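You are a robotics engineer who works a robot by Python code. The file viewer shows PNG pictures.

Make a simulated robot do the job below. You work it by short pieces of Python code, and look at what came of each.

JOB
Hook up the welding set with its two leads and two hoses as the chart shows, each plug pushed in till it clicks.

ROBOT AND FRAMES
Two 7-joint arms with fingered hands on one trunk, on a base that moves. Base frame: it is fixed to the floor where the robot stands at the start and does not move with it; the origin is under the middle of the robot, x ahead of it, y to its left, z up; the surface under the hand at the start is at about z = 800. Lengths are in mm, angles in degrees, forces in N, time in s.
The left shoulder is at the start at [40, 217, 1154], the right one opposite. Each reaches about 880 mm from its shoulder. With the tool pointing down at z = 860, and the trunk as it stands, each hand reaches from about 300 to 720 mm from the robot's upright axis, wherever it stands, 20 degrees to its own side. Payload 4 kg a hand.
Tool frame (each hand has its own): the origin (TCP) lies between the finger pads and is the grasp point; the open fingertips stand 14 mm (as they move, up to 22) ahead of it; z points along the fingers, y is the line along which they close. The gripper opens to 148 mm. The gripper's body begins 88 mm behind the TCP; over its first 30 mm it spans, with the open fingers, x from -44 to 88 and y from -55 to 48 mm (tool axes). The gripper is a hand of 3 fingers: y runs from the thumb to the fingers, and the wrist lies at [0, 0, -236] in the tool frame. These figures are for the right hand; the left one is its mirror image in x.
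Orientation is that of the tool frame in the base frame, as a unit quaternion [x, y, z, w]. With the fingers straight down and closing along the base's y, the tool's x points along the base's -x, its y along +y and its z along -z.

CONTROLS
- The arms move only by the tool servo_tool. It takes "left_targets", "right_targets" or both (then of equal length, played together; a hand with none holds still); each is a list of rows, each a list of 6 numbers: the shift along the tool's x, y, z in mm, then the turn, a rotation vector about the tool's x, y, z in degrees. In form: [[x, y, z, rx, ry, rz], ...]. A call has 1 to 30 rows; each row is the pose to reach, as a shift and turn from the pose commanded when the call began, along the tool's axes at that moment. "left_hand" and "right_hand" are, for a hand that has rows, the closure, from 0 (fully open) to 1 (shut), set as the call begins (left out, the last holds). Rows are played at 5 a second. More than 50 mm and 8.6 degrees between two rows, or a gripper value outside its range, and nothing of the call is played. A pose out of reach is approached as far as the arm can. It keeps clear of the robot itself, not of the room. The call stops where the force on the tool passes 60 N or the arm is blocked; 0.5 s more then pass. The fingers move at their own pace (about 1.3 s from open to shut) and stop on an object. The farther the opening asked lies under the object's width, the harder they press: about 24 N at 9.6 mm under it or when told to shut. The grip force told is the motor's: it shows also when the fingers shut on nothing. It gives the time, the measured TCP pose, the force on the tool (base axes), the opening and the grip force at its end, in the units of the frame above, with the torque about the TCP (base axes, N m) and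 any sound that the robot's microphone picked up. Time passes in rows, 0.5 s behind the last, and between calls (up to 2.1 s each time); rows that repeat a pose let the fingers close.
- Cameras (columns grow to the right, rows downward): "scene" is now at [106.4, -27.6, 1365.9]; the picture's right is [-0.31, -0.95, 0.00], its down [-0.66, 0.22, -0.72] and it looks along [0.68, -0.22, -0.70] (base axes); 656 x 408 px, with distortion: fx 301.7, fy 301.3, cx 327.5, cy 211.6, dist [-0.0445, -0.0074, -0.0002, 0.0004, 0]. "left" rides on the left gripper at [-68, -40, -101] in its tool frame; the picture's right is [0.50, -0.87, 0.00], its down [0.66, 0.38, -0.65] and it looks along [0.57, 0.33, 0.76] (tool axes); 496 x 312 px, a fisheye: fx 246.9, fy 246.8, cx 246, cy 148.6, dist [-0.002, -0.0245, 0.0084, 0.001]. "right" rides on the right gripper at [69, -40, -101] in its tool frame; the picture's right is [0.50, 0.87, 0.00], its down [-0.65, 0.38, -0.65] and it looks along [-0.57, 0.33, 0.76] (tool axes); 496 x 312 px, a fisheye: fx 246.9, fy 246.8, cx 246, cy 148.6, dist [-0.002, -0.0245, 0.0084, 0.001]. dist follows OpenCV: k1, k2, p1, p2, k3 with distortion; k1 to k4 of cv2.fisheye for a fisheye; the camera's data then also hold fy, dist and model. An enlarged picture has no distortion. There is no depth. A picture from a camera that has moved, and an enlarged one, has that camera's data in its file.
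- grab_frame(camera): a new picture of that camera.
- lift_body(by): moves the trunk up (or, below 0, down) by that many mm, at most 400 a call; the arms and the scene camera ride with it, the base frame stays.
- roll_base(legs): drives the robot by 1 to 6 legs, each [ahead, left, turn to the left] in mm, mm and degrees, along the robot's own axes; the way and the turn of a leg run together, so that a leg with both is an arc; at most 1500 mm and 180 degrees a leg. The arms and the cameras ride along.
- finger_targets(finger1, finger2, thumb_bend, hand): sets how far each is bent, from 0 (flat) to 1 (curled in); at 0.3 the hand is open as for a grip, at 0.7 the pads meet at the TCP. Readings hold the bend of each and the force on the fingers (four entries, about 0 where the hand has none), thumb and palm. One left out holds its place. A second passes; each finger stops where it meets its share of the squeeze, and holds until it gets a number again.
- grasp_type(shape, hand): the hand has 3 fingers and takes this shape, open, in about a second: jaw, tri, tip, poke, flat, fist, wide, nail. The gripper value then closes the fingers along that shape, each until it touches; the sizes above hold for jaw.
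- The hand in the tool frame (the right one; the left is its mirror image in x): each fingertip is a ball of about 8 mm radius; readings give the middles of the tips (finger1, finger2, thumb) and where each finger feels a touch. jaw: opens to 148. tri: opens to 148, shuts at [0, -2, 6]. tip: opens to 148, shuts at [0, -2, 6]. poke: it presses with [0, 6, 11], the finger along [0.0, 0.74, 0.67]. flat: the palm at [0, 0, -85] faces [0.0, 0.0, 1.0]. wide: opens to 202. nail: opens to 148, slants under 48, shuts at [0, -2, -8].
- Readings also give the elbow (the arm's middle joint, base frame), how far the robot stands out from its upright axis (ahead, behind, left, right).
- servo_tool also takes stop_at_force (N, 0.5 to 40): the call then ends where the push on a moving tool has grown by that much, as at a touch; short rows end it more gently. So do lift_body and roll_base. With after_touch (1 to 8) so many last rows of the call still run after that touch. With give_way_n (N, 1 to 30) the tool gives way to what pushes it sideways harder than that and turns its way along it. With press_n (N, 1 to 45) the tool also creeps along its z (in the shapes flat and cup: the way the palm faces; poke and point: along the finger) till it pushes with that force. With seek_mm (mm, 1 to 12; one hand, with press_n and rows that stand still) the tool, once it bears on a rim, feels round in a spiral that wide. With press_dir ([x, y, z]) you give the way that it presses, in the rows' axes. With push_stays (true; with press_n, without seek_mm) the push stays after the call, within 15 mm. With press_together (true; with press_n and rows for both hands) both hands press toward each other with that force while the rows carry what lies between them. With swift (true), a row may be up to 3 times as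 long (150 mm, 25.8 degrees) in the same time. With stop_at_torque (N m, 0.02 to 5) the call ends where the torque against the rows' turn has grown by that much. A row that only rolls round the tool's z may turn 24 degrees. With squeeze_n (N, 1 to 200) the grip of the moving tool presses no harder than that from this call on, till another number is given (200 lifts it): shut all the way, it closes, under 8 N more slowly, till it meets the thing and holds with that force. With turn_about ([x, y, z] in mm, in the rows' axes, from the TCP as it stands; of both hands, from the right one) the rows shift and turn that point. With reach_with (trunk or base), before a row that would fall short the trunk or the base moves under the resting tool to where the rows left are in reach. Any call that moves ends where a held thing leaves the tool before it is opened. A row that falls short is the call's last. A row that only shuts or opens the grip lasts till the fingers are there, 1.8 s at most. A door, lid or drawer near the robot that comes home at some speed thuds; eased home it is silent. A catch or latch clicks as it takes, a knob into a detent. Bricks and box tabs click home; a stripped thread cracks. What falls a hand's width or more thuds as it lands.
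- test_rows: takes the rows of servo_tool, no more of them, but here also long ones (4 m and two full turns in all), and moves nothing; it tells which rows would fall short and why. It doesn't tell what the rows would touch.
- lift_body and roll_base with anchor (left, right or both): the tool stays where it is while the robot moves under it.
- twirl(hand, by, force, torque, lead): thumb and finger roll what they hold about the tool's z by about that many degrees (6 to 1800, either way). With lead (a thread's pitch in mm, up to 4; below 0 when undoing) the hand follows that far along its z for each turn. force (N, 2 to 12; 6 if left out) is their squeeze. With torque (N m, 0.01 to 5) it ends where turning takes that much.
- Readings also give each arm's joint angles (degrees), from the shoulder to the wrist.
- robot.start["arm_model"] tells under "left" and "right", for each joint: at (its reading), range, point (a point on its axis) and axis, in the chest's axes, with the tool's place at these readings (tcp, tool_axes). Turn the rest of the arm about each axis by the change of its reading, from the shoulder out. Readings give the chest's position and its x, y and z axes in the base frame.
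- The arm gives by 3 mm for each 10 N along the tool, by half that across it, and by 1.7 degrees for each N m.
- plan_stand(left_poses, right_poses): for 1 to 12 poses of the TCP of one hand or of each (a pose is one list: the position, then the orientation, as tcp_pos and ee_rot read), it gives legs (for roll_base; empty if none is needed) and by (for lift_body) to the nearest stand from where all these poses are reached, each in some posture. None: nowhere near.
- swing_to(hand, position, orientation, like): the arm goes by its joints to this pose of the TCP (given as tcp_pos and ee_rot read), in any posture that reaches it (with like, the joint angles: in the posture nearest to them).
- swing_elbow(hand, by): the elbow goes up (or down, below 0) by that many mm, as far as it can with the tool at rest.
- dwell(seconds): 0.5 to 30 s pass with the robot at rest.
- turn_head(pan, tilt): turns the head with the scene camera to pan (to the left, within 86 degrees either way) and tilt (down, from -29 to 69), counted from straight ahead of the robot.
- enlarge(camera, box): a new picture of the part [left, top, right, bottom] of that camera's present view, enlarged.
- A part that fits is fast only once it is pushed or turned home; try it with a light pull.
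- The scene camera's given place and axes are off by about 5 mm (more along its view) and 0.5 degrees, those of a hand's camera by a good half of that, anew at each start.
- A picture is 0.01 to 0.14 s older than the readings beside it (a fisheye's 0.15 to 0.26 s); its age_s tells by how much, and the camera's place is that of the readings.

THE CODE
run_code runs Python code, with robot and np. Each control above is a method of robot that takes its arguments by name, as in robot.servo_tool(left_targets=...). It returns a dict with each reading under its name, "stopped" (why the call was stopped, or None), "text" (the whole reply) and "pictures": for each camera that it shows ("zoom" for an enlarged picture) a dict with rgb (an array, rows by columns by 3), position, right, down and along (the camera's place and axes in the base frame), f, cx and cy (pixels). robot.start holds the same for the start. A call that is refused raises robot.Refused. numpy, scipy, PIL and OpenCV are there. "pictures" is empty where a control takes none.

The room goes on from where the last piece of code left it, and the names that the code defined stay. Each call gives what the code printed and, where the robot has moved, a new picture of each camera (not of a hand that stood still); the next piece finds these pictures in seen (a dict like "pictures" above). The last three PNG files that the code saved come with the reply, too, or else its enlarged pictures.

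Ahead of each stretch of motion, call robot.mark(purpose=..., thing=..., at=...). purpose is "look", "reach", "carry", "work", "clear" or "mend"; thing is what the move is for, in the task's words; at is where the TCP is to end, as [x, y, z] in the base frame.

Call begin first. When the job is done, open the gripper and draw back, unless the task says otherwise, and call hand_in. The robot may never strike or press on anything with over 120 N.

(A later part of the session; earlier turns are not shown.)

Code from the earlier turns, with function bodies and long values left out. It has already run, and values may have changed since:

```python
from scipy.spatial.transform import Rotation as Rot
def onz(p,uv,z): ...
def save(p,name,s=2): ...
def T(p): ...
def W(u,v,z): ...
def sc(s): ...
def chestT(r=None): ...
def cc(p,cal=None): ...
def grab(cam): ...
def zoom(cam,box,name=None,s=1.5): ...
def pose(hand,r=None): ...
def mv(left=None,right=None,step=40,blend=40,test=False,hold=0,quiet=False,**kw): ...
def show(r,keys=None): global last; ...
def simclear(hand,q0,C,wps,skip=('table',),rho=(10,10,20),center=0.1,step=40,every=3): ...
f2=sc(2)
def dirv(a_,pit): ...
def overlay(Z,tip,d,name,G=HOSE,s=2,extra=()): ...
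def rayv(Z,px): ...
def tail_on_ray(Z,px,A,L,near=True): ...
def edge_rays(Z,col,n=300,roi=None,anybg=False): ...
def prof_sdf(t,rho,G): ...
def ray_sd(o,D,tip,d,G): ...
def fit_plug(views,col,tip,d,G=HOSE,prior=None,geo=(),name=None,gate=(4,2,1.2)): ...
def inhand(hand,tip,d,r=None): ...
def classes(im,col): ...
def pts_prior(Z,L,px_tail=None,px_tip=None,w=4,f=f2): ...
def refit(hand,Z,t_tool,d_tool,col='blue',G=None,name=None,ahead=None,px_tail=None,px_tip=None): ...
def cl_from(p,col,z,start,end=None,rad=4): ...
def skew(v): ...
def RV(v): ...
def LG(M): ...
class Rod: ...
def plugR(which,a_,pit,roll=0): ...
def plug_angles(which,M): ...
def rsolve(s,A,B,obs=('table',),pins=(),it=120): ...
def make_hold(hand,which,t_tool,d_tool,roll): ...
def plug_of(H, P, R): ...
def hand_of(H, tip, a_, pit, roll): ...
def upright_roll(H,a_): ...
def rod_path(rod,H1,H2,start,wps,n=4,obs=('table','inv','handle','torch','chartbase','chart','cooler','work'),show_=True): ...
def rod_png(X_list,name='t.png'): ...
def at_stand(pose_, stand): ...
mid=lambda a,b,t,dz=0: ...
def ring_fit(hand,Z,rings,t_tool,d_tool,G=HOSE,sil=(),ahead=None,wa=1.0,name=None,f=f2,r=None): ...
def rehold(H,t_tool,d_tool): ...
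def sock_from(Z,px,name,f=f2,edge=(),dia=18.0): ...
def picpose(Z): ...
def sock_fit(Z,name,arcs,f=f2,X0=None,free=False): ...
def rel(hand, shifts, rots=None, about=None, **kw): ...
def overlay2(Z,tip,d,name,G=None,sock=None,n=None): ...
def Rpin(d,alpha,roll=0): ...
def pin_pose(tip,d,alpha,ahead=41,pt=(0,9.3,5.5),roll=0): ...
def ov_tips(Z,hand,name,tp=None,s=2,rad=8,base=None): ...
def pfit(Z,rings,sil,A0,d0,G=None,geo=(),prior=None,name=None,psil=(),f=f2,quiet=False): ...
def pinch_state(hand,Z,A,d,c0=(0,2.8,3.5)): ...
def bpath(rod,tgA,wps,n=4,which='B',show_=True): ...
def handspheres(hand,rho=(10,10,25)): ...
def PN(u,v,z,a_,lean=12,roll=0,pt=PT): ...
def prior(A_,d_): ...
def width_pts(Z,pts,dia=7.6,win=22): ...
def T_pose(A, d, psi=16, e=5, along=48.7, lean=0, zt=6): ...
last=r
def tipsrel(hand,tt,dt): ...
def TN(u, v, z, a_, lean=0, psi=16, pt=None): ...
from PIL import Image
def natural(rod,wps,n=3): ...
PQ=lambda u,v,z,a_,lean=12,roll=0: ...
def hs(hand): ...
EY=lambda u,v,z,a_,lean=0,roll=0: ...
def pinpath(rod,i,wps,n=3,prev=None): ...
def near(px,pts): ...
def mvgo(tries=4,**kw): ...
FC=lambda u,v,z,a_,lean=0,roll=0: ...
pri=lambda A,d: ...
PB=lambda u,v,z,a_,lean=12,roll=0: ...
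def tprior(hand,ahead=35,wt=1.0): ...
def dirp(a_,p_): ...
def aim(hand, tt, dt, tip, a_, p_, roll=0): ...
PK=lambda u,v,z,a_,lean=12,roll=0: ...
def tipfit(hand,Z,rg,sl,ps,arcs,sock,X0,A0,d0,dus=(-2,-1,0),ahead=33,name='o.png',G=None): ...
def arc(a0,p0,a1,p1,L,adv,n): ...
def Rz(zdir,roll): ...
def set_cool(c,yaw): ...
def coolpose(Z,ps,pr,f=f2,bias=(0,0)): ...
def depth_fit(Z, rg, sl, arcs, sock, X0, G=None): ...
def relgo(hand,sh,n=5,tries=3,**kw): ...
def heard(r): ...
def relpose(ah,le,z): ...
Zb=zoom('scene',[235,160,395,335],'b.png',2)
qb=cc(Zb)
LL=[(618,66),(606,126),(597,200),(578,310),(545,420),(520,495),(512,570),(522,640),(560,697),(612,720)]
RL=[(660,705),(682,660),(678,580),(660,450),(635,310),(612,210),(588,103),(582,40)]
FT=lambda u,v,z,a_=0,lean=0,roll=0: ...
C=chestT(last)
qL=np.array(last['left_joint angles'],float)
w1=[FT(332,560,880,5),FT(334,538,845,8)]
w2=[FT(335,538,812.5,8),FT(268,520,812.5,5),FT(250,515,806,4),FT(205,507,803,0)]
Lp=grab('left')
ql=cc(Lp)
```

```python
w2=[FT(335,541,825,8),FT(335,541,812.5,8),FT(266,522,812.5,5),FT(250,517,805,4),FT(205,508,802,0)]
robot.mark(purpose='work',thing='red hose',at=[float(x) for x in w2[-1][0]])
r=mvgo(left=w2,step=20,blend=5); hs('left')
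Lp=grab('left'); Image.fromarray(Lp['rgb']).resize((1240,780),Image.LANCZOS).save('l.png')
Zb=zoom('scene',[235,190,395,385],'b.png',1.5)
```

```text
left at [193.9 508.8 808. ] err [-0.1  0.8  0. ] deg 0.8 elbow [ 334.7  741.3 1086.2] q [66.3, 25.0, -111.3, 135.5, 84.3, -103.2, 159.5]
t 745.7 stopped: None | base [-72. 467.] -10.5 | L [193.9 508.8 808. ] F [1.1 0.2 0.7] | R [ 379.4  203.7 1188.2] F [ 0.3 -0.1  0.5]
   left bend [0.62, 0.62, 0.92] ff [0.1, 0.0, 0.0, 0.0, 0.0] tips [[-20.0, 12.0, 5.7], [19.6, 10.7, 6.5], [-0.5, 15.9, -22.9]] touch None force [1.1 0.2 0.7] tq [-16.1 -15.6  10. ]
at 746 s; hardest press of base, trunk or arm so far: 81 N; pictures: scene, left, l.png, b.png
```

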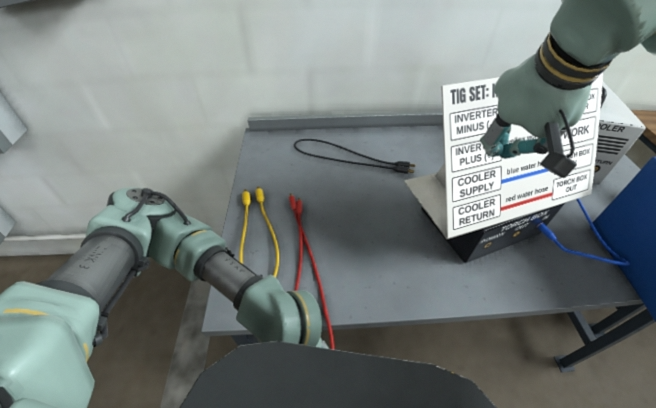

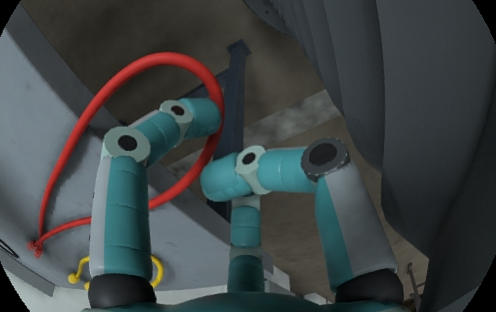

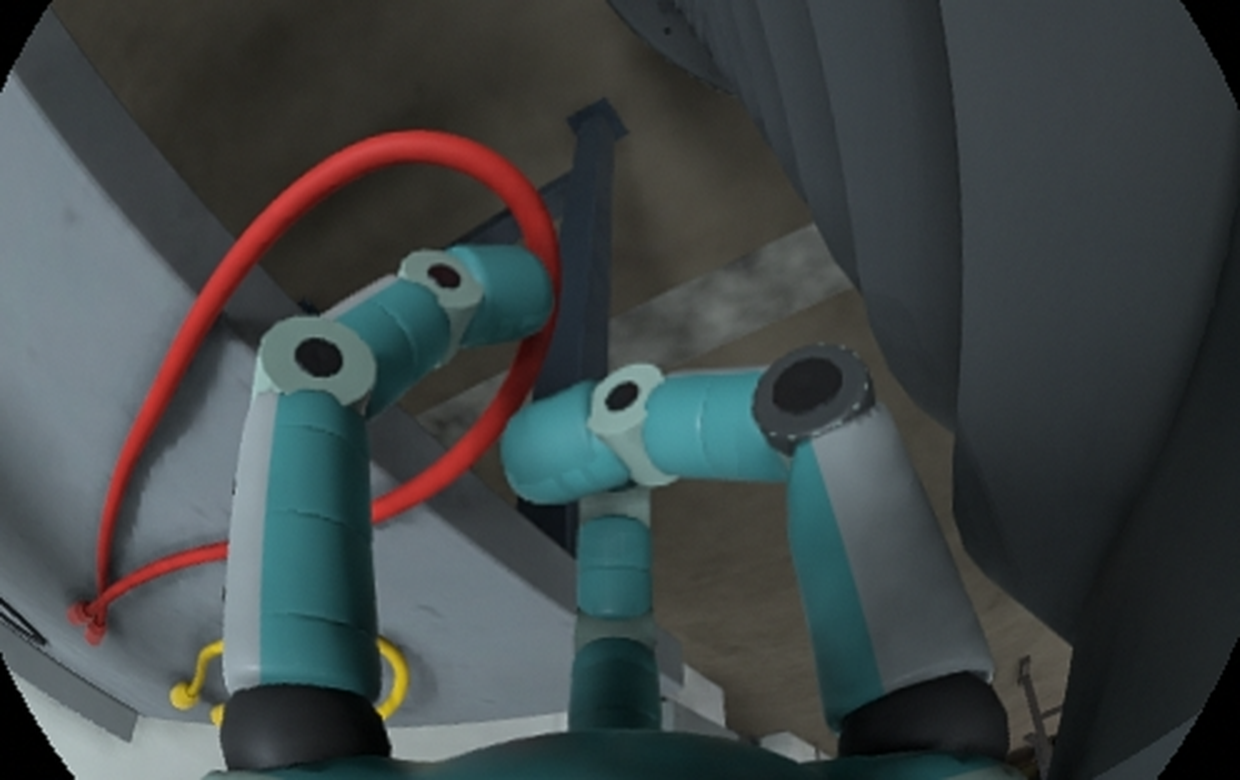

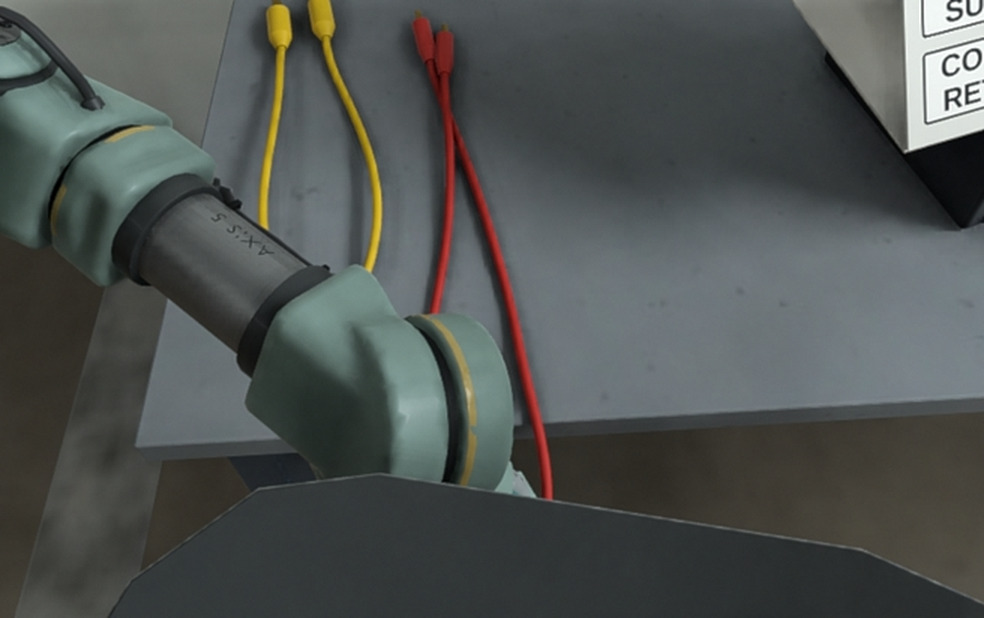

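```python
ql=cc(Lp); qb=cc(Zb)
for z in (805,800): print([T(onz(ql,np.array(p)/2.5,z)).round()[:2].tolist() for p in [(200,556),(380,510),(430,485),(480,440),(520,380),(545,300),(530,210),(430,147)]])
print([T(onz(qb,sc(1.5)(*p),808)).round()[:2].tolist() for p in [(446,27),(445,75),(448,130),(447,220),(436,310)]])
```

```text
[[398.0, 516.0], [287.0, 526.0], [263.0, 524.0], [238.0, 516.0], [217.0, 505.0], [200.0, 489.0], [191.0, 471.0], [200.0, 451.0]]
[[410.0, 520.0], [293.0, 530.0], [268.0, 528.0], [242.0, 520.0], [220.0, 508.0], [202.0, 492.0], [193.0, 473.0], [202.0, 451.0]]
[[658.0, 522.0], [597.0, 521.0], [533.0, 516.0], [443.0, 514.0], [365.0, 519.0]]
at 746 s; hardest press of base, trunk or arm so far: 81 N; pictures: none, as the robot has not moved
```

```python
EZ=lambda u,v,z,a_,lean=0,roll=0:PN(u,v,z,a_,lean,roll,pt=(0,4,-6))
w=[EZ(225,516,810,5),EZ(249,522,803,10)]
robot.mark(purpose='reach',thing='red hose',at=[float(x) for x in w[-1][0]])
simclear('left',np.array(last['left_joint angles'],float),chestT(last),w,rho=(23,23,-1),skip=(),every=0,step=15)
r=mvgo(left=w,step=15,blend=8); hs('left')
r=robot.finger_targets(finger1=0.73,finger2=0.73,thumb_bend=1.0,hand='left'); show(r); hs('left')
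Z=zoom('left',[140,70,320,220],'z.png',2)
```

```text
worst (1, 'table', 'finger', 5)
left at [245.2 519.6 795.4] err [ 0.1 -1.7 -1.6] deg 0.2 elbow [ 327.   779.9 1096.8] q [66.6, 30.7, -107.6, 127.9, 84.8, -97.1, 152.9]
t 747.4 stopped: None | base [-72. 467.] -10.5 | L [245.2 519.6 795.4] F [0.1 0.1 0. ] | R [ 379.3  203.8 1188.1] F [-0.4 -0.2 -0.6]
   left bend [0.62, 0.62, 0.96] ff [0.1, 0.0, 0.0, 0.0, 0.1] tips [[-20.0, 12.0, 5.7], [19.6, 10.7, 6.5], [-0.5, 15.9, -22.9]] touch None force [0.1 0.1 0. ] tq [-22.6 -28.1 -10. ]
t 748.6 stopped: None | base [-72. 467.] -10.5 | L [245.  519.4 795.5] F [-0.1  0.8  0.3] | R [ 379.3  203.9 1188. ] F [ 0.9 -0.2  0.5]
   left bend [0.71, 0.71, 1.0] ff [0.1, 0.0, 0.1, 0.0, 0.0] tips [[-6.2, 2.1, 4.2], [5.8, 2.2, 4.2], [0.2, 28.4, -40.2]] touch None force [-0.1  0.8  0.3] tq [-32.1 -31.1  20. ]
at 749 s; hardest press of base, trunk or arm so far: 81 N; pictures: scene, left, z.png
```

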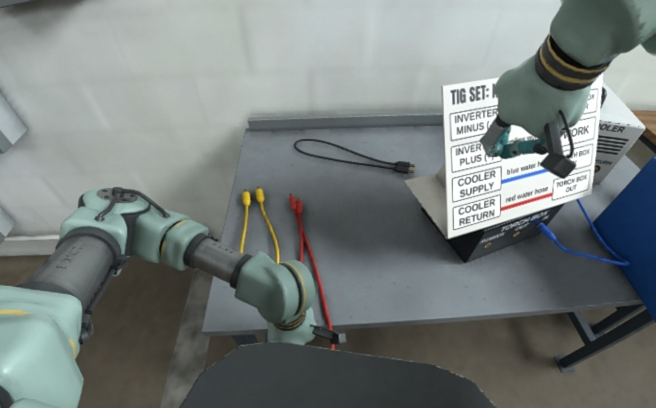

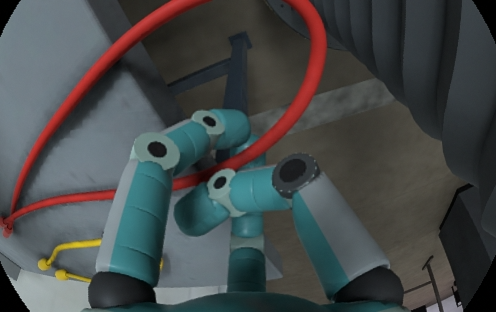

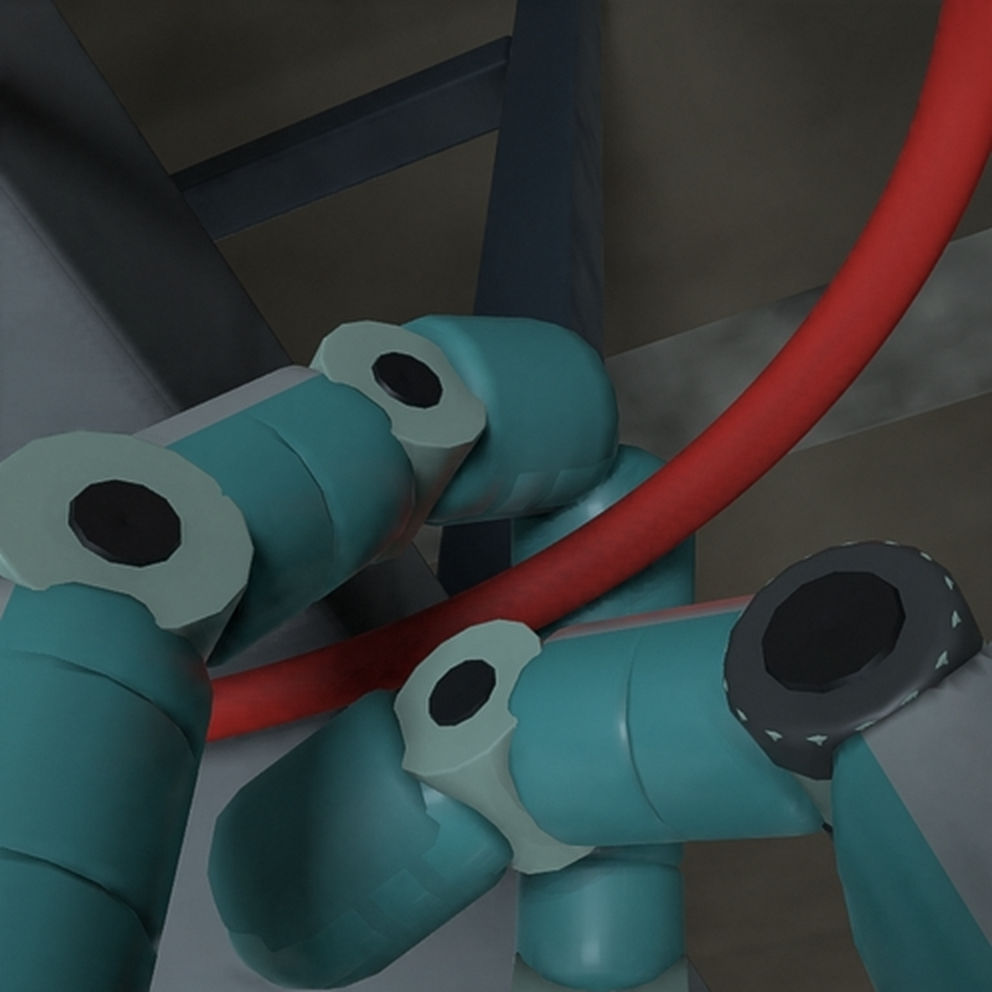

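```python
w=[EZ(252,523,824,8),EZ(290,526,825,2),EZ(400,517,826,-3)]
robot.mark(purpose='reach',thing='red hose plug',at=[float(x) for x in EZ(590,521,830,2)[0]])
r=mvgo(left=w,step=20,blend=8); hs('left')
Zb=zoom('scene',[235,150,395,345],'b.png',1.5)
Lp=grab('left'); Image.fromarray(Lp['rgb']).resize((1240,780),Image.LANCZOS).save('l.png')
```

```text
left at [397.3 515.3 819.7] err [ 1.3 -1.9 -0.3] deg 0.3 elbow [ 340.5  780.6 1132.6] q [72.6, 31.7, -98.6, 102.8, 98.3, -91.3, 109.0]
t 751.2 stopped: None | base [-72. 467.] -10.5 | L [397.3 515.3 819.7] F [-0.6  0.   1. ] | R [ 379.2  204.1 1188.1] F [ 0.7 -0.2 -0.5]
   left bend [0.71, 0.71, 1.0] ff [0.0, 0.0, 0.0, 0.0, 0.0] tips [[-6.2, 2.1, 4.2], [5.8, 2.2, 4.2], [0.2, 28.4, -40.2]] touch None force [-0.6  0.   1. ] tq [ 22.6  28.1 -10. ]
at 751 s; hardest press of base, trunk or arm so far: 81 N; pictures: scene, left, b.png, l.png
```

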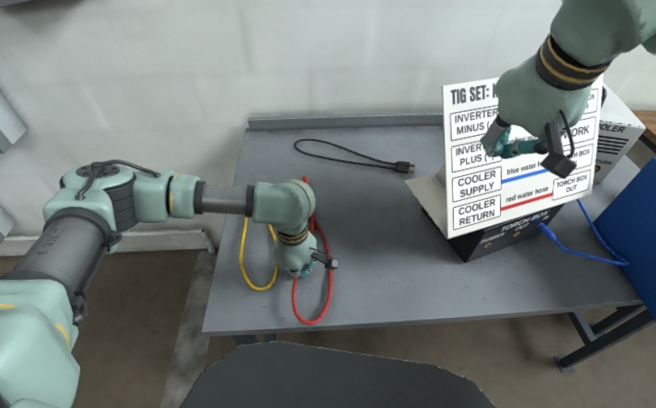

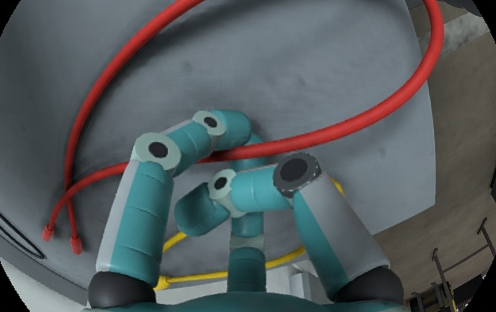

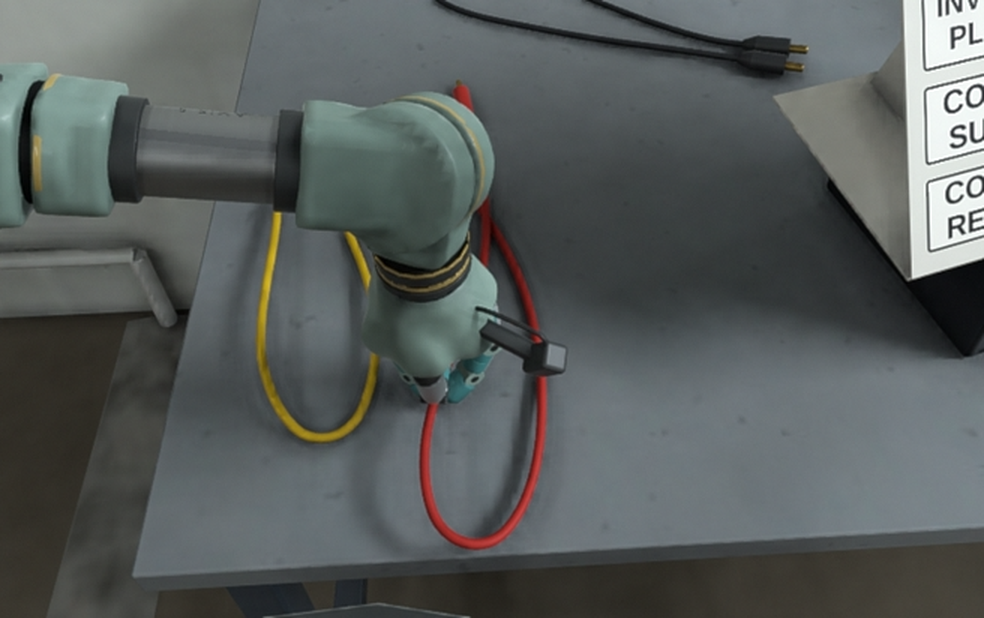

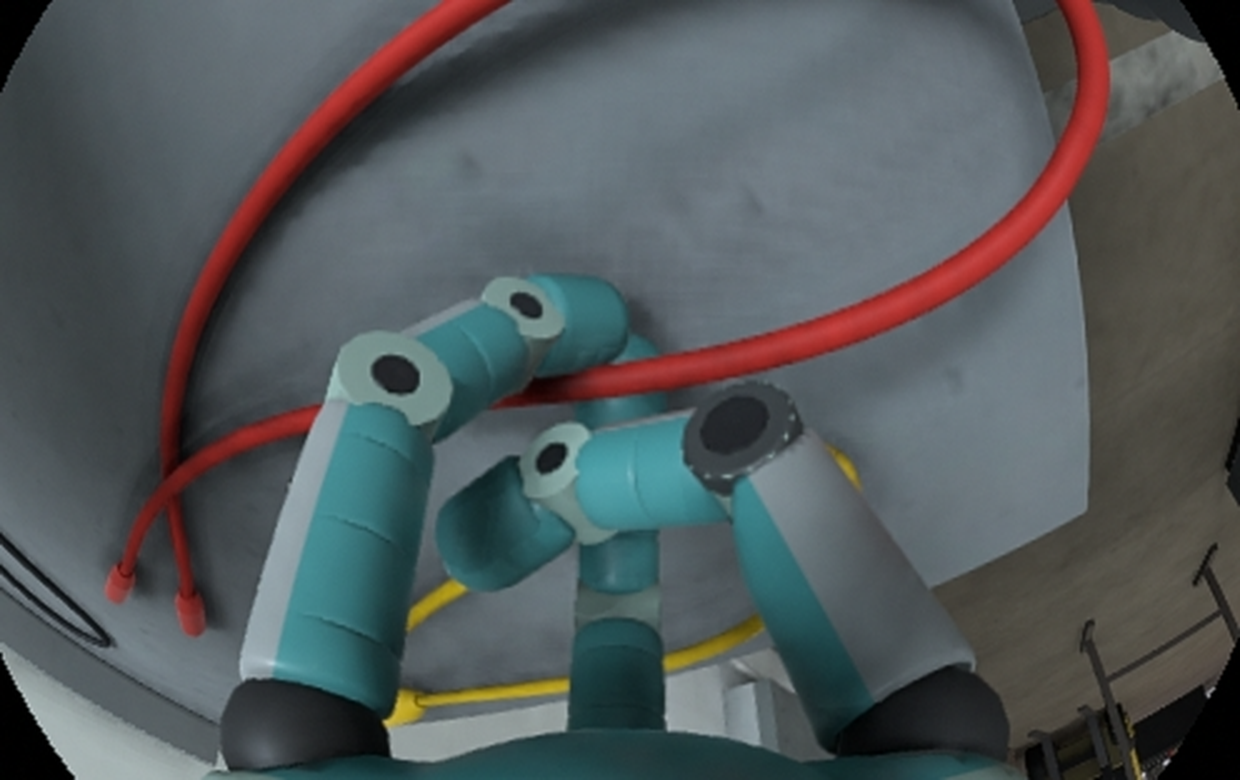

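```python
C=chestT(last); qR=np.array(last['right_joint angles'],float); Pr,Rr=pose('right'); print([T(Rr.apply(e)).round(2) for e in np.eye(3)])
def tiltto(R,zdir,spin=0):
    z0=R.apply([0,0,1]); z1=np.array(zdir,float)/np.linalg.norm(zdir); ax=np.cross(z0,z1); return Rot.from_rotvec(z1*np.radians(spin))*Rot.from_rotvec(ax/(np.linalg.norm(ax)+1e-12)*np.arccos(np.clip(z0@z1,-1,1)))*R
for spin in (-60,-30,0,30,60):
    Rn=tiltto(Rr,W(0.05,0.3,-1),spin); print(spin,'cam',T(Rn.apply([72,-42,-108])).round())
    simclear('right',qR,C,[(W(350,400,930),Rn),(W(360,465,818),Rn),(W(215,465,808),Rn)],rho=(8,8,8),every=100)
```

```text
[array([-0.7,  0.6, -0.4]), array([0.6, 0.8, 0.2]), array([ 0.4, -0.1, -0.9])]
-60 cam [-51. -97.  81.]
0 tcp [ 372.  217. 1178.] err 0 q [ 107.   40.  -80.  120. -133.  120.  151.] mg 21 elb [ 168.  -14. 1329.] [(123, 'chart', 'finger'), (229, 'chartbase', 'finger')]
16 tcp [215. 465. 808.] err 0 q [  62.   16. -104.  122. -154.   85.  140.] mg 10 elb [ 226.  120. 1063.] [(149, 'chart', 'elbow'), (151, 'chartbase', 'elbow')]
worst (108, 'chart', 'finger', 2)
-30 cam [-80. -66.  89.]
0 tcp [ 372.  218. 1177.] err 0 q [ 107.   40.  -80.  119. -133.  120.  153.] mg 19 elb [ 170.  -13. 1328.] [(122, 'chart', 'finger'), (227, 'chartbase', 'finger')]
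15 tcp [215. 465. 808.] err 0 q [  55.   17.  -95.  122. -159.   94.  160.] mg 5 elb [ 200.  118. 1027.] [(153, 'chart', 'elbow'), (155, 'chartbase', 'fore')]
worst (107, 'chart', 'finger', 2)
0 cam [-88. -25. 101.]
0 tcp [ 372.  218. 1177.] err 0 q [ 107.   40.  -80.  119. -133.  121.  154.] mg 18 elb [ 171.  -12. 1328.] [(122, 'chart', 'finger'), (227, 'chartbase', 'finger')]
15 tcp [215. 465. 808.] err 40 q [  43.   17.  -82.  122. -163.  108.  171.] mg 1 elb [158. 127. 977.] [(172, 'chart', 'fore'), (172, 'chartbase', 'fore')]
worst (105, 'chart', 'finger', 3)
30 cam [-75.  14. 113.]
0 tcp [ 372.  218. 1177.] err 0 q [ 107.   39.  -80.  119. -134.  122.  155.] mg 17 elb [ 173.  -10. 1328.] [(122, 'chart', 'finger'), (227, 'chartbase', 'finger')]
15 tcp [215. 465. 808.] err 146 q [  31.   15.  -67.  124. -163.  121.  171.] mg 1 elb [108. 143. 934.] [(204, 'chart', 'fore'), (204, 'chartbase', 'fore')]
worst (100, 'chart', 'finger', 3)
60 cam [-43.  41. 123.]
0 tcp [ 372.  217. 1178.] err 0 q [ 107.   39.  -80.  118. -134.  123.  156.] mg 16 elb [ 173.   -9. 1330.] [(123, 'chart', 'finger'), (229, 'chartbase', 'finger')]
16 tcp [215. 465. 808.] err 259 q [  19.   13.  -52.  128. -163.  131.  171.] mg 1 elb [ 52. 162. 902.] [(234, 'chart', 'fore'), (234, 'chartbase', 'fore')]
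worst (98, 'chart', 'finger', 4)
at 751 s; hardest press of base, trunk or arm so far: 81 N; pictures: none, as the robot has not moved
```

```python
Rn=tiltto(Rr,W(0.15,0.3,-1),-70)
wl=[EZ(470,510,826,-5),EZ(545,503,827,-6,4)]; wr=[(W(350,330,1030),tiltto(Rr,W(0.25,0.1,-1),-35)),(W(345,455,875),Rn)]
simclear('right',qR,C,wr,rho=(8,8,8),every=0)
r=mvgo(left=wl,right=wr,step=36,blend=30); hs('left')
Lp=grab('left'); Image.fromarray(Lp['rgb']).resize((1240,780),Image.LANCZOS).save('l.png')
Rp_=grab('right'); Image.fromarray(Rp_['rgb']).resize((1240,780),Image.LANCZOS).save('r.png')
```

```text
worst (112, 'chart', 'finger', 2)
left at [541.1 506.  819.4] err [-0.4  2.7 -1.3] deg 0.2 elbow [ 351.5  720.6 1130.5] q [72.6, 22.1, -91.5, 68.2, 100.2, -88.1, 78.6]
right at [348.5 455.  873.1] err [ 3.5 -0.  -1.9] deg 0.1 elbow [ 253.8  115.  1131. ] q [73.5, 15.7, -95.6, 109.0, -139.1, 81.3, 116.7]
t 755.4 stopped: None | base [-72. 467.] -10.5 | L [541.1 506.  819.4] F [-0.4 -0.3 -0.5] | R [348.5 455.  873.1] F [0.8 0.  0.4]
   left bend [0.71, 0.71, 1.0] ff [0.1, 0.0, 0.0, 0.1, 0.1] tips [[-6.2, 2.1, 4.2], [5.8, 2.2, 4.2], [-0.2, 28.0, -39.0]] touch None force [-0.4 -0.3 -0.5] tq [  9.5   3.  -60. ]
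at 755 s; hardest press of base, trunk or arm so far: 81 N; pictures: scene, right, left, l.png, r.png
```

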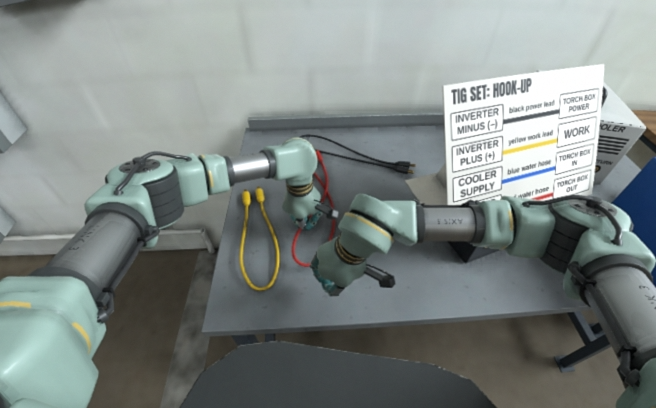

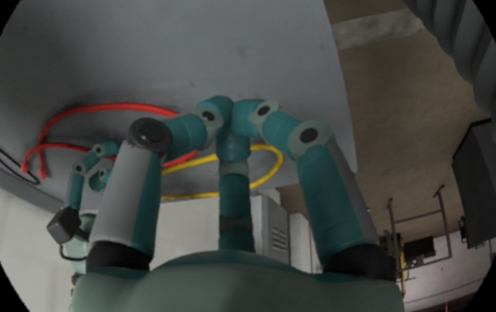

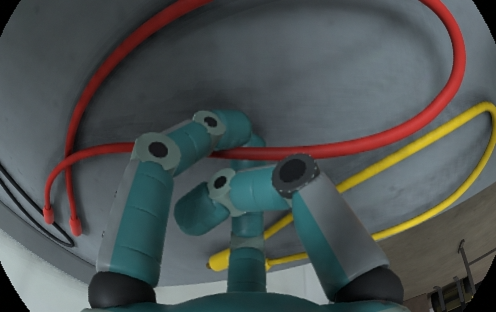

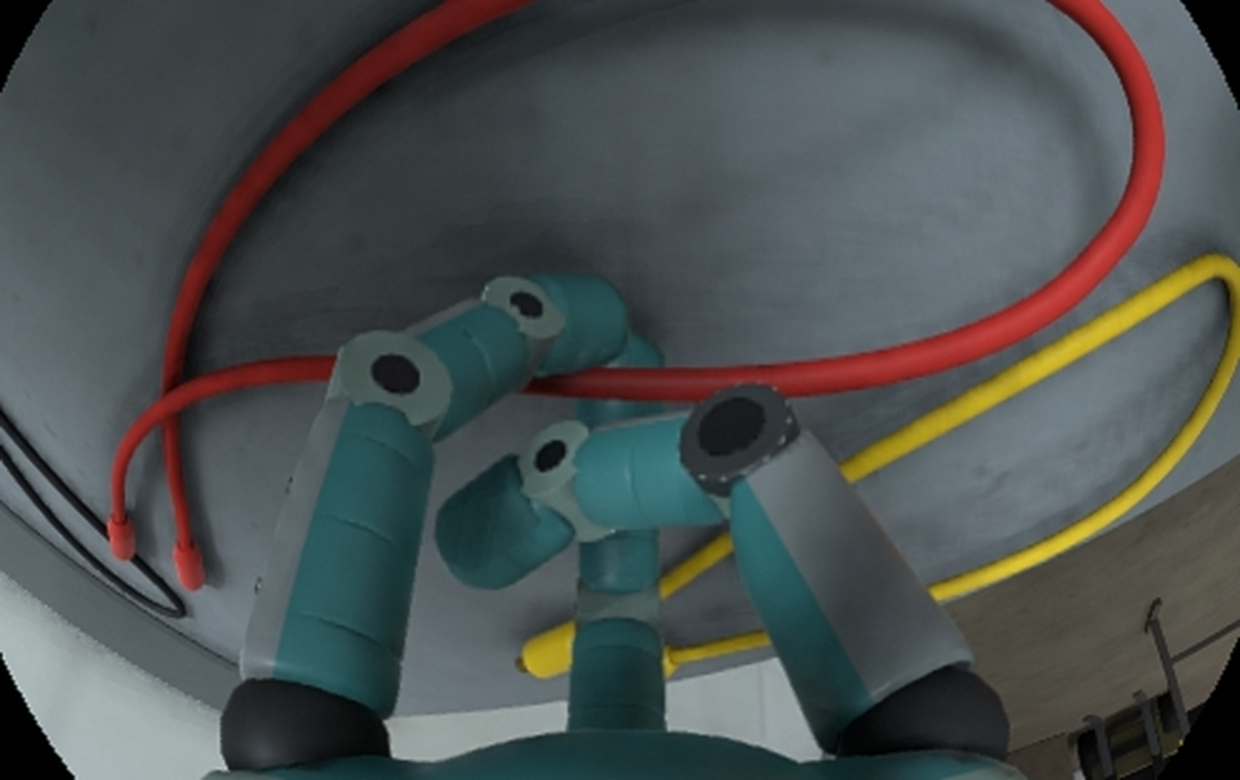

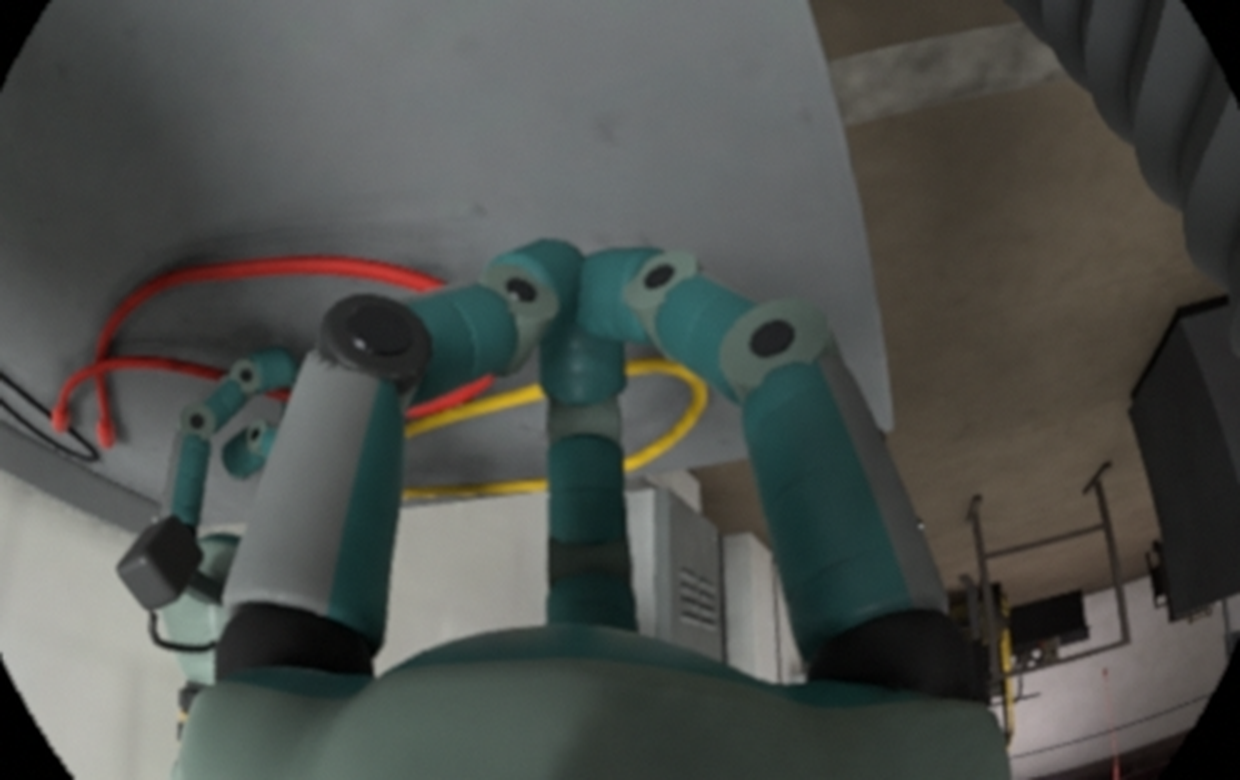

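```python
ql=cc(Lp)
for z in (808,818): print([T(onz(ql,np.array(p)/2.5,z)).round()[:2].tolist() for p in [(1075,5),(1135,70),(1148,160),(1110,250),(1020,325),(880,370),(500,10)]])
print('plug',[T(onz(ql,np.array(p)/2.5,809)).round()[:2].tolist() for p in [(330,370),(200,390),(135,440),(119,515),(123,560),(185,545),(193,590)]])
def handgap(wl,wr,rl=(8,8,-1),rr=(8,8,8)):
    Sl=handspheres('left',rl); Sr=handspheres('right',rr)
    return min((round(np.linalg.norm((wl[0]+wl[1].apply(a[:3]))-(wr[0]+wr[1].apply(b[:3])))-a[3]-b[3]),a[4],b[4]) for a in Sl for b in Sr)
Rn2=tiltto(pose('right')[1],W(0.38,0.25,-0.9))
print(handgap(pose('left'),(W(448,478,816),Rn2)),handgap(pose('left'),(W(445,475,850),Rn2)))
simclear('right',np.array(last['right_joint angles'],float),chestT(last),[(W(440,475,850),Rn2),(W(448,478,816),Rn2),(W(300,478,816),tiltto(Rn2,W(0.15,0.3,-1))),(W(220,478,806),tiltto(Rn2,W(0.0,0.3,-1),-10))],rho=(8,8,8),every=3)
```

```text
[[422.0, 490.0], [411.0, 509.0], [412.0, 532.0], [429.0, 552.0], [459.0, 560.0], [497.0, 553.0], [518.0, 439.0]]
[[428.0, 486.0], [418.0, 503.0], [419.0, 524.0], [434.0, 542.0], [461.0, 550.0], [496.0, 543.0], [515.0, 439.0]]
plug [[616.0, 475.0], [668.0, 451.0], [736.0, 442.0], [835.0, 456.0], [915.0, 475.0], [807.0, 493.0], [875.0, 521.0]]
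(25, 'cam', 'body') (20, 'cam', 'finger')
0 tcp [364. 459. 870.] err 0 q [  74.   15.  -96.  106. -141.   80.  117.] mg 23 elb [ 258.  123. 1128.] [(129, 'chart', 'fore'), (158, 'chartbase', 'fore')]
3 tcp [419. 478. 817.] err 0 q [  70.    9. -101.   93. -149.   70.  122.] mg 15 elb [ 260.  159. 1102.] [(108, 'chart', 'fore'), (127, 'chartbase', 'fore')]
6 tcp [304. 478. 815.] err 0 q [  71.   12. -106.  110. -146.   74.  128.] mg 18 elb [ 255.  140. 1105.] [(129, 'chart', 'fore'), (143, 'chartbase', 'fore')]
9 tcp [220. 478. 806.] err 0 q [  71.   11. -111.  118. -144.   73.  127.] mg 20 elb [ 255.  142. 1102.] [(140, 'chart', 'elbow'), (150, 'chartbase', 'elbow')]
worst (108, 'chart', 'fore', 3)
at 755 s; hardest press of base, trunk or arm so far: 81 N; pictures: none, as the robot has not moved
```

```python
print(handgap(pose('left'),(W(444,500,817),Rn2)),handgap(pose('left'),(W(440,497,850),Rn2)))
robot.mark(purpose='work',thing='red hose',at=[float(x) for x in W(240,485,808)])
r=mv(right=[(W(425,490,862),Rn2),(W(443,500,845),Rn2),(W(444,500,817),Rn2)],step=25,blend=8,quiet=True); hs('right')
Rn3=tiltto(Rn2,W(0.1,0.3,-1),-5)
r=mvgo(right=[(W(400,497,816.5),Rn2),(W(262,487,816.5),Rn3),(W(245,485,810),Rn3)],left=[EZ(575,498,828,-8,7)],step=22,blend=8); hs('left'); hs('right')
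Lp=grab('left'); Image.fromarray(Lp['rgb']).resize((1240,780),Image.LANCZOS).save('l.png')
```

```text
(30, 'cam', 'finger') (23, 'cam', 'finger')
right at [441.1 501.1 818.6] err [-2.9  1.1  1.6] deg 0.2 elbow [ 260.8  185.8 1090.6] q [67.7, 4.8, -98.1, 88.4, -153.3, 72.7, 119.6]
   right bend [0.72, 0.71, 0.7] ff [0.1, 0.0, 0.1, 0.0, 0.0] tips [[2.8, -0.6, 4.5], [-6.7, -0.9, 5.5], [0.0, -9.8, 6.8]] touch None force [ 0.3 -0.7  0. ] tq [ 15.6 -16.1 -20. ]
left at [570.  498.  820.7] err [-1.7 -0.5 -0.9] deg 0.4 elbow [ 352.4  703.1 1126.9] q [72.4, 19.6, -89.9, 62.0, 97.2, -85.2, 72.0]
right at [242.6 484.  810.4] err [-2.4 -1.   0.4] deg 0.5 elbow [ 239.7  141.4 1072.8] q [64.7, 12.3, -104.1, 118.3, -154.0, 83.4, 125.9]
t 761.0 stopped: None | base [-72. 467.] -10.5 | L [570.  498.  820.7] F [-1.  -0.2 -0.9] | R [242.6 484.  810.4] F [ 1.3  0.4 -0.4]
   left bend [0.72, 0.72, 1.0] ff [0.1, 0.0, 0.0, 0.0, 0.1] tips [[-4.9, 0.4, 3.0], [5.1, 0.8, 3.0], [0.0, 28.1, -41.2]] touch None force [-1.  -0.2 -0.9] tq [ 6.5 12.5 10. ]
   right bend [0.72, 0.71, 0.7] ff [0.0, 0.0, 0.0, 0.1, 0.1] tips [[2.8, -0.6, 4.5], [-6.7, -0.9, 5.5], [0.0, -9.8, 6.8]] touch None force [ 1.3  0.4 -0.4] tq [ 37.6 -19.6 -10. ]
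at 761 s; hardest press of base, trunk or arm so far: 81 N; pictures: scene, right, left, l.png
```

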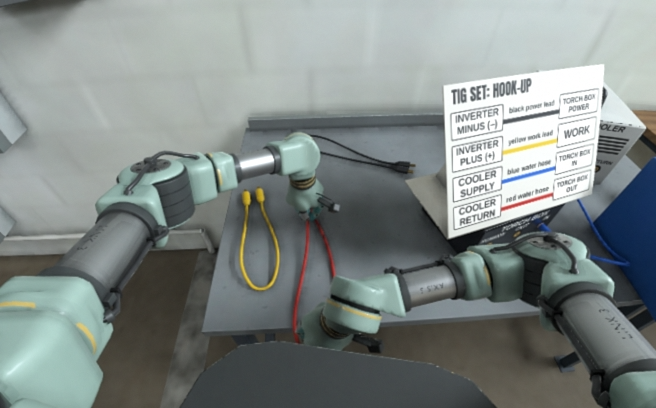

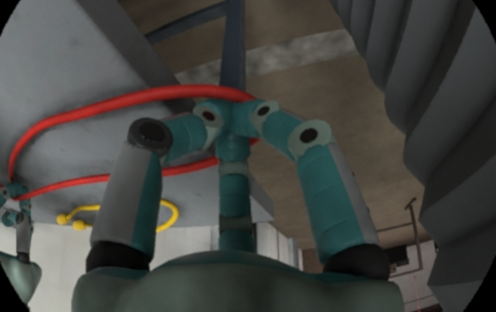

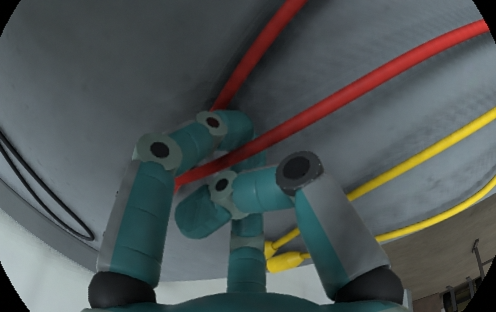

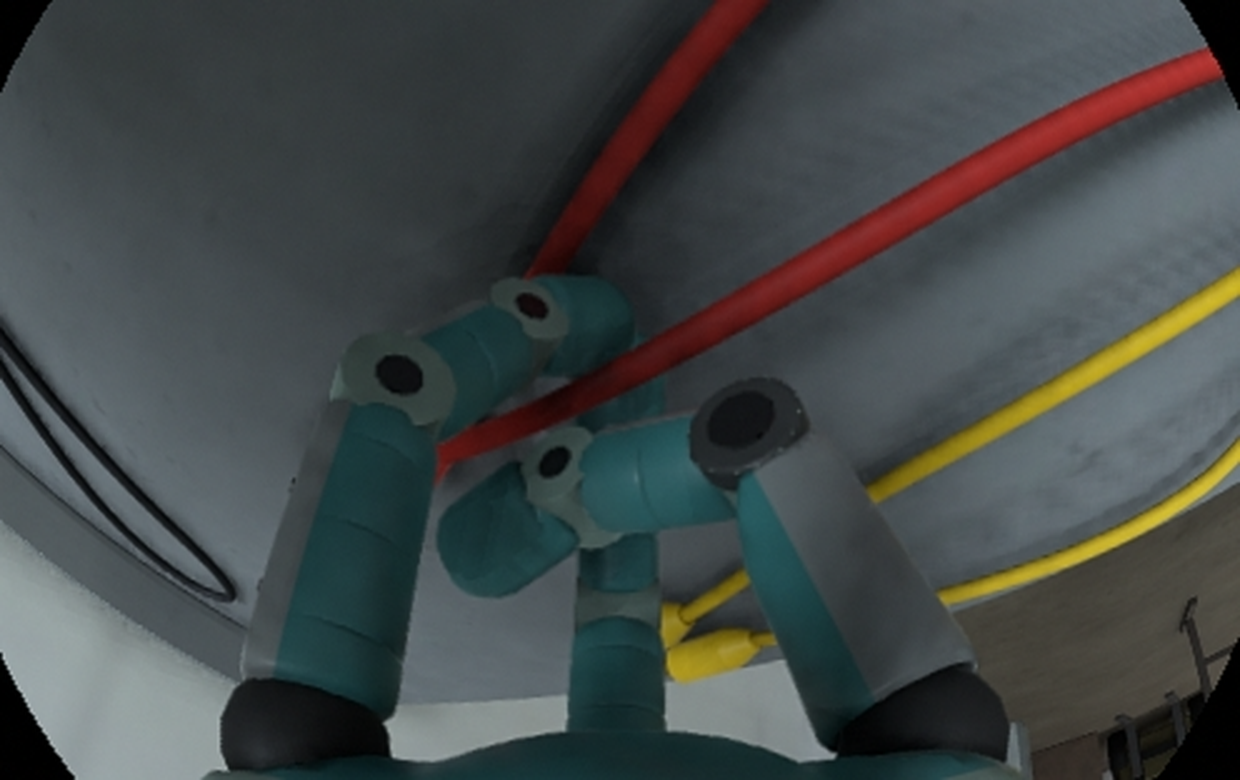

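```python
r=mvgo(right=[(W(210,485,810),Rn3)],left=[EZ(590,498,838,-6,7)],step=12,hold=2); hs('left'); hs('right')
Z=zoom('left',[130,90,310,250],'z.png',2)
Zs=zoom('scene',[270,170,350,250],'s.png',1.5)
```

```text
left at [587.1 497.3 832.9] err [ 0.4 -1.1  1.3] deg 0.3 elbow [ 355.4  689.  1133.8] q [73.7, 17.2, -89.0, 55.8, 99.3, -87.0, 70.4]
right at [211.2 485.2 809.6] err [ 1.2  0.2 -0.4] deg 0.4 elbow [ 238.1  147.4 1068.7] q [64.3, 11.0, -106.9, 123.4, -159.1, 87.1, 131.7]
t 763.4 stopped: None | base [-72. 467.] -10.5 | L [587.1 497.3 832.9] F [-1.7  0.1 -0.8] | R [211.2 485.2 809.6] F [-0.2  0.4 -0.1]
   left bend [0.72, 0.72, 1.0] ff [0.1, 0.1, 0.1, 0.0, 0.0] tips [[-4.9, 0.4, 3.0], [5.1, 0.8, 3.0], [0.0, 28.3, -39.1]] touch None force [-1.7  0.1 -0.8] tq [ 15.6 -16.1 -30. ]
   right bend [0.72, 0.71, 0.7] ff [0.0, 0.0, 0.0, 0.0, 0.0] tips [[2.8, -0.6, 4.5], [-6.7, -0.9, 5.5], [0.0, -9.8, 6.8]] touch None force [-0.2  0.4 -0.1] tq [ 12.  -38.1 -10. ]
at 764 s; hardest press of base, trunk or arm so far: 81 N; pictures: scene, right, left, z.png, s.png
```

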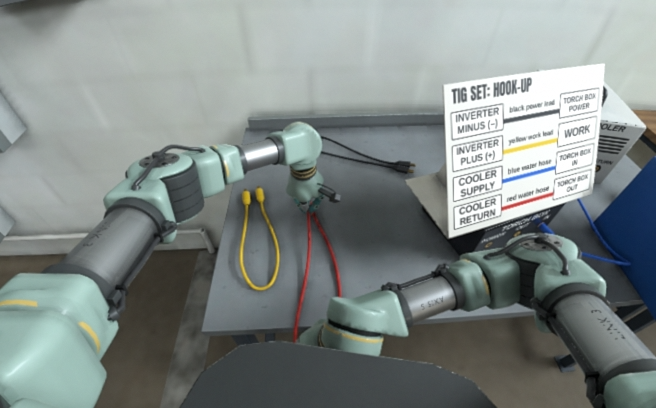

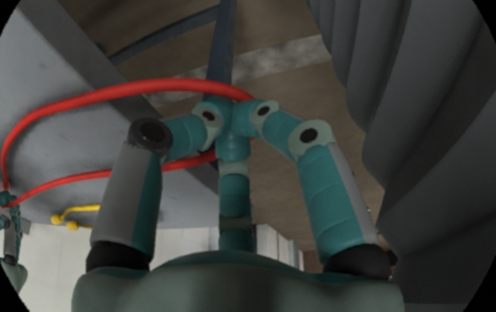

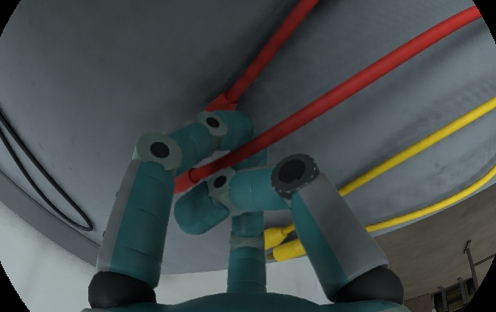

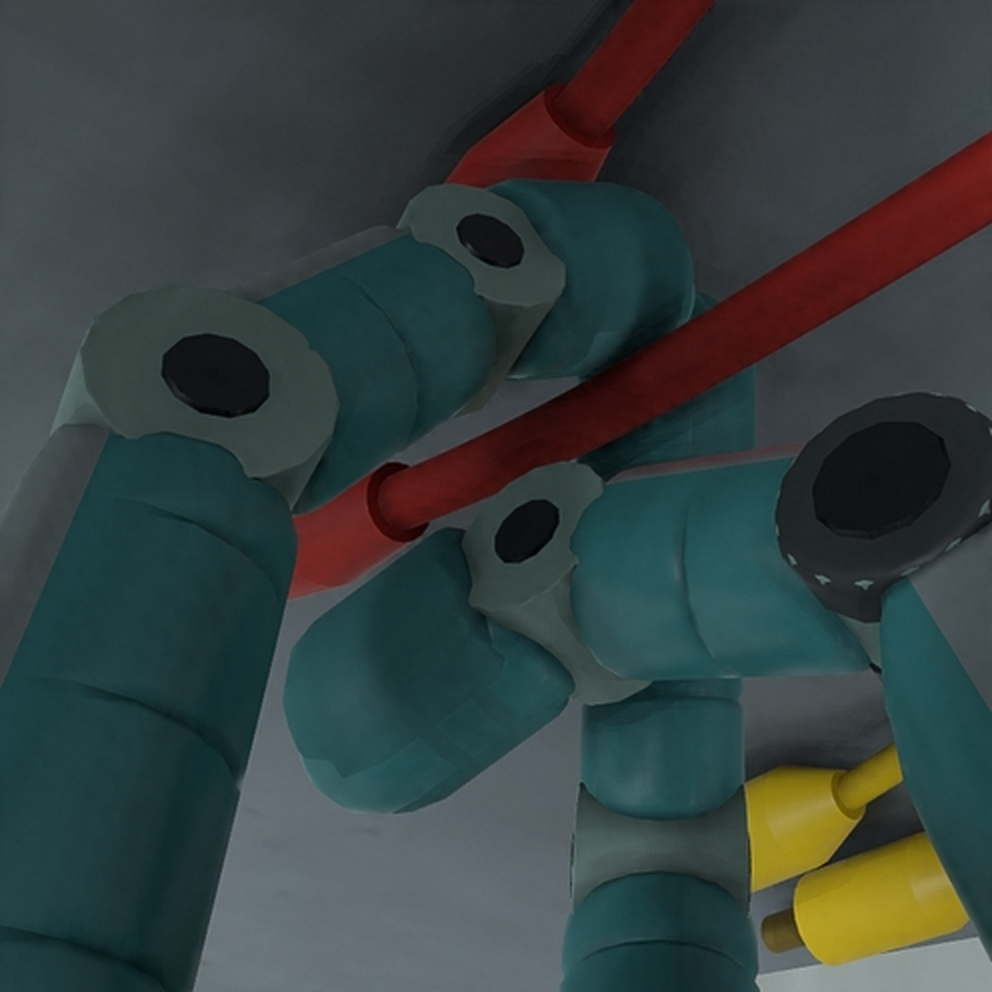

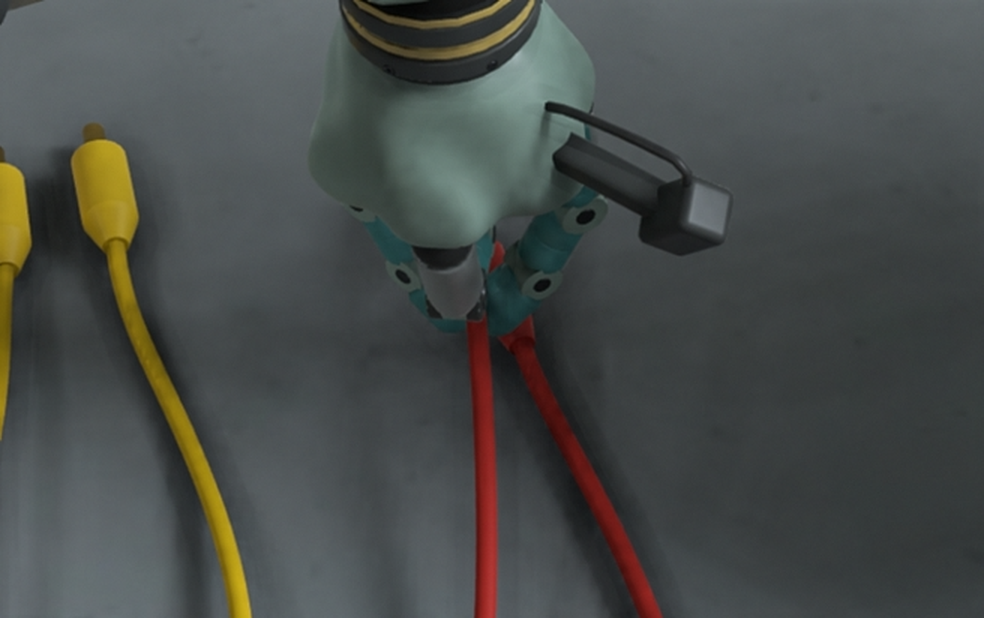

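```python
S=grab('scene'); save(S,'s.png',2)
L=grab('left'); save(L,'l.png',2)
Z=zoom('left',[150,50,340,200],'z.png',2)
print(last['text'])
```

```text
time_s: 763.4
left_tcp_pos: [709.5, 297.7, 832.9]
left_ee_rot: [0.836, 0.546, 0.033, 0.049]
left_contact_force: [-1.6, 0.6, -0.8]
left_mean force: [-0.92, 0.42, -0.76]
left_torque: [0.01, -0.02, -0.03]
left_grip_width: 35.6
left_grip_force: 0.2
left_shape: fingers
left_bend: [0.72, 0.72, 1.0]
left_finger forces: [0.1, 0.1, 0.1, 0.0, 0.0, 0.0]
left_fingertips: [[-4.9, 0.4, 3.0], [5.1, 0.8, 3.0], [0.0, 28.3, -39.1]]
left_joint angles: [73.7, 17.2, -89.0, 55.8, 99.3, -87.0, 70.4]
left_elbow: [546.1, 550.2, 1133.8]
right_tcp_pos: [347.3, 399.2, 809.6]
right_ee_rot: [-0.206, 0.967, 0.099, 0.112]
right_contact_force: [-0.1, 0.4, -0.1]
right_mean force: [1.16, -0.69, 0.03]
right_torque: [0.0, -0.04, -0.01]
right_grip_width: 0.1
right_grip_force: 16.1
right_shape: jaw
right_bend: [0.72, 0.71, 0.7]
right_finger forces: [0.0, 0.0, 0.0, 0.0, 0.0, 0.0]
right_fingertips: [[2.8, -0.6, 4.5], [-6.7, -0.9, 5.5], [0.0, -9.8, 6.8]]
right_joint angles: [64.3, 11.0, -106.9, 123.4, -159.1, 87.1, 131.7]
right_elbow: [271.4, 69.0, 1068.7]
left joints allow a turn about the tool's z of: [240.0, -100.0]
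right joints allow a turn about the tool's z of: [50.0, -360.0]
trunk travel left (down, up): [-404.0, 102.0]
robot x, y, heading: [71.8, 466.6, -28.0]
stands out: [683.0, 276.0, 365.0, 330.0]
chest position: [75.6, 463.4, 1231.3]
chest axes: [[0.8848, -0.4659, -0.0049], [0.4659, 0.8849, -0.0005], [0.0046, -0.0018, 1.0]]
head pan, tilt: [7.9, 47.9]
hardest press of base, trunk or arm so far: 81 N
stops so far: 1
at 764 s; hardest press of base, trunk or arm so far: 81 N; pictures: s.png, l.png, z.png
```

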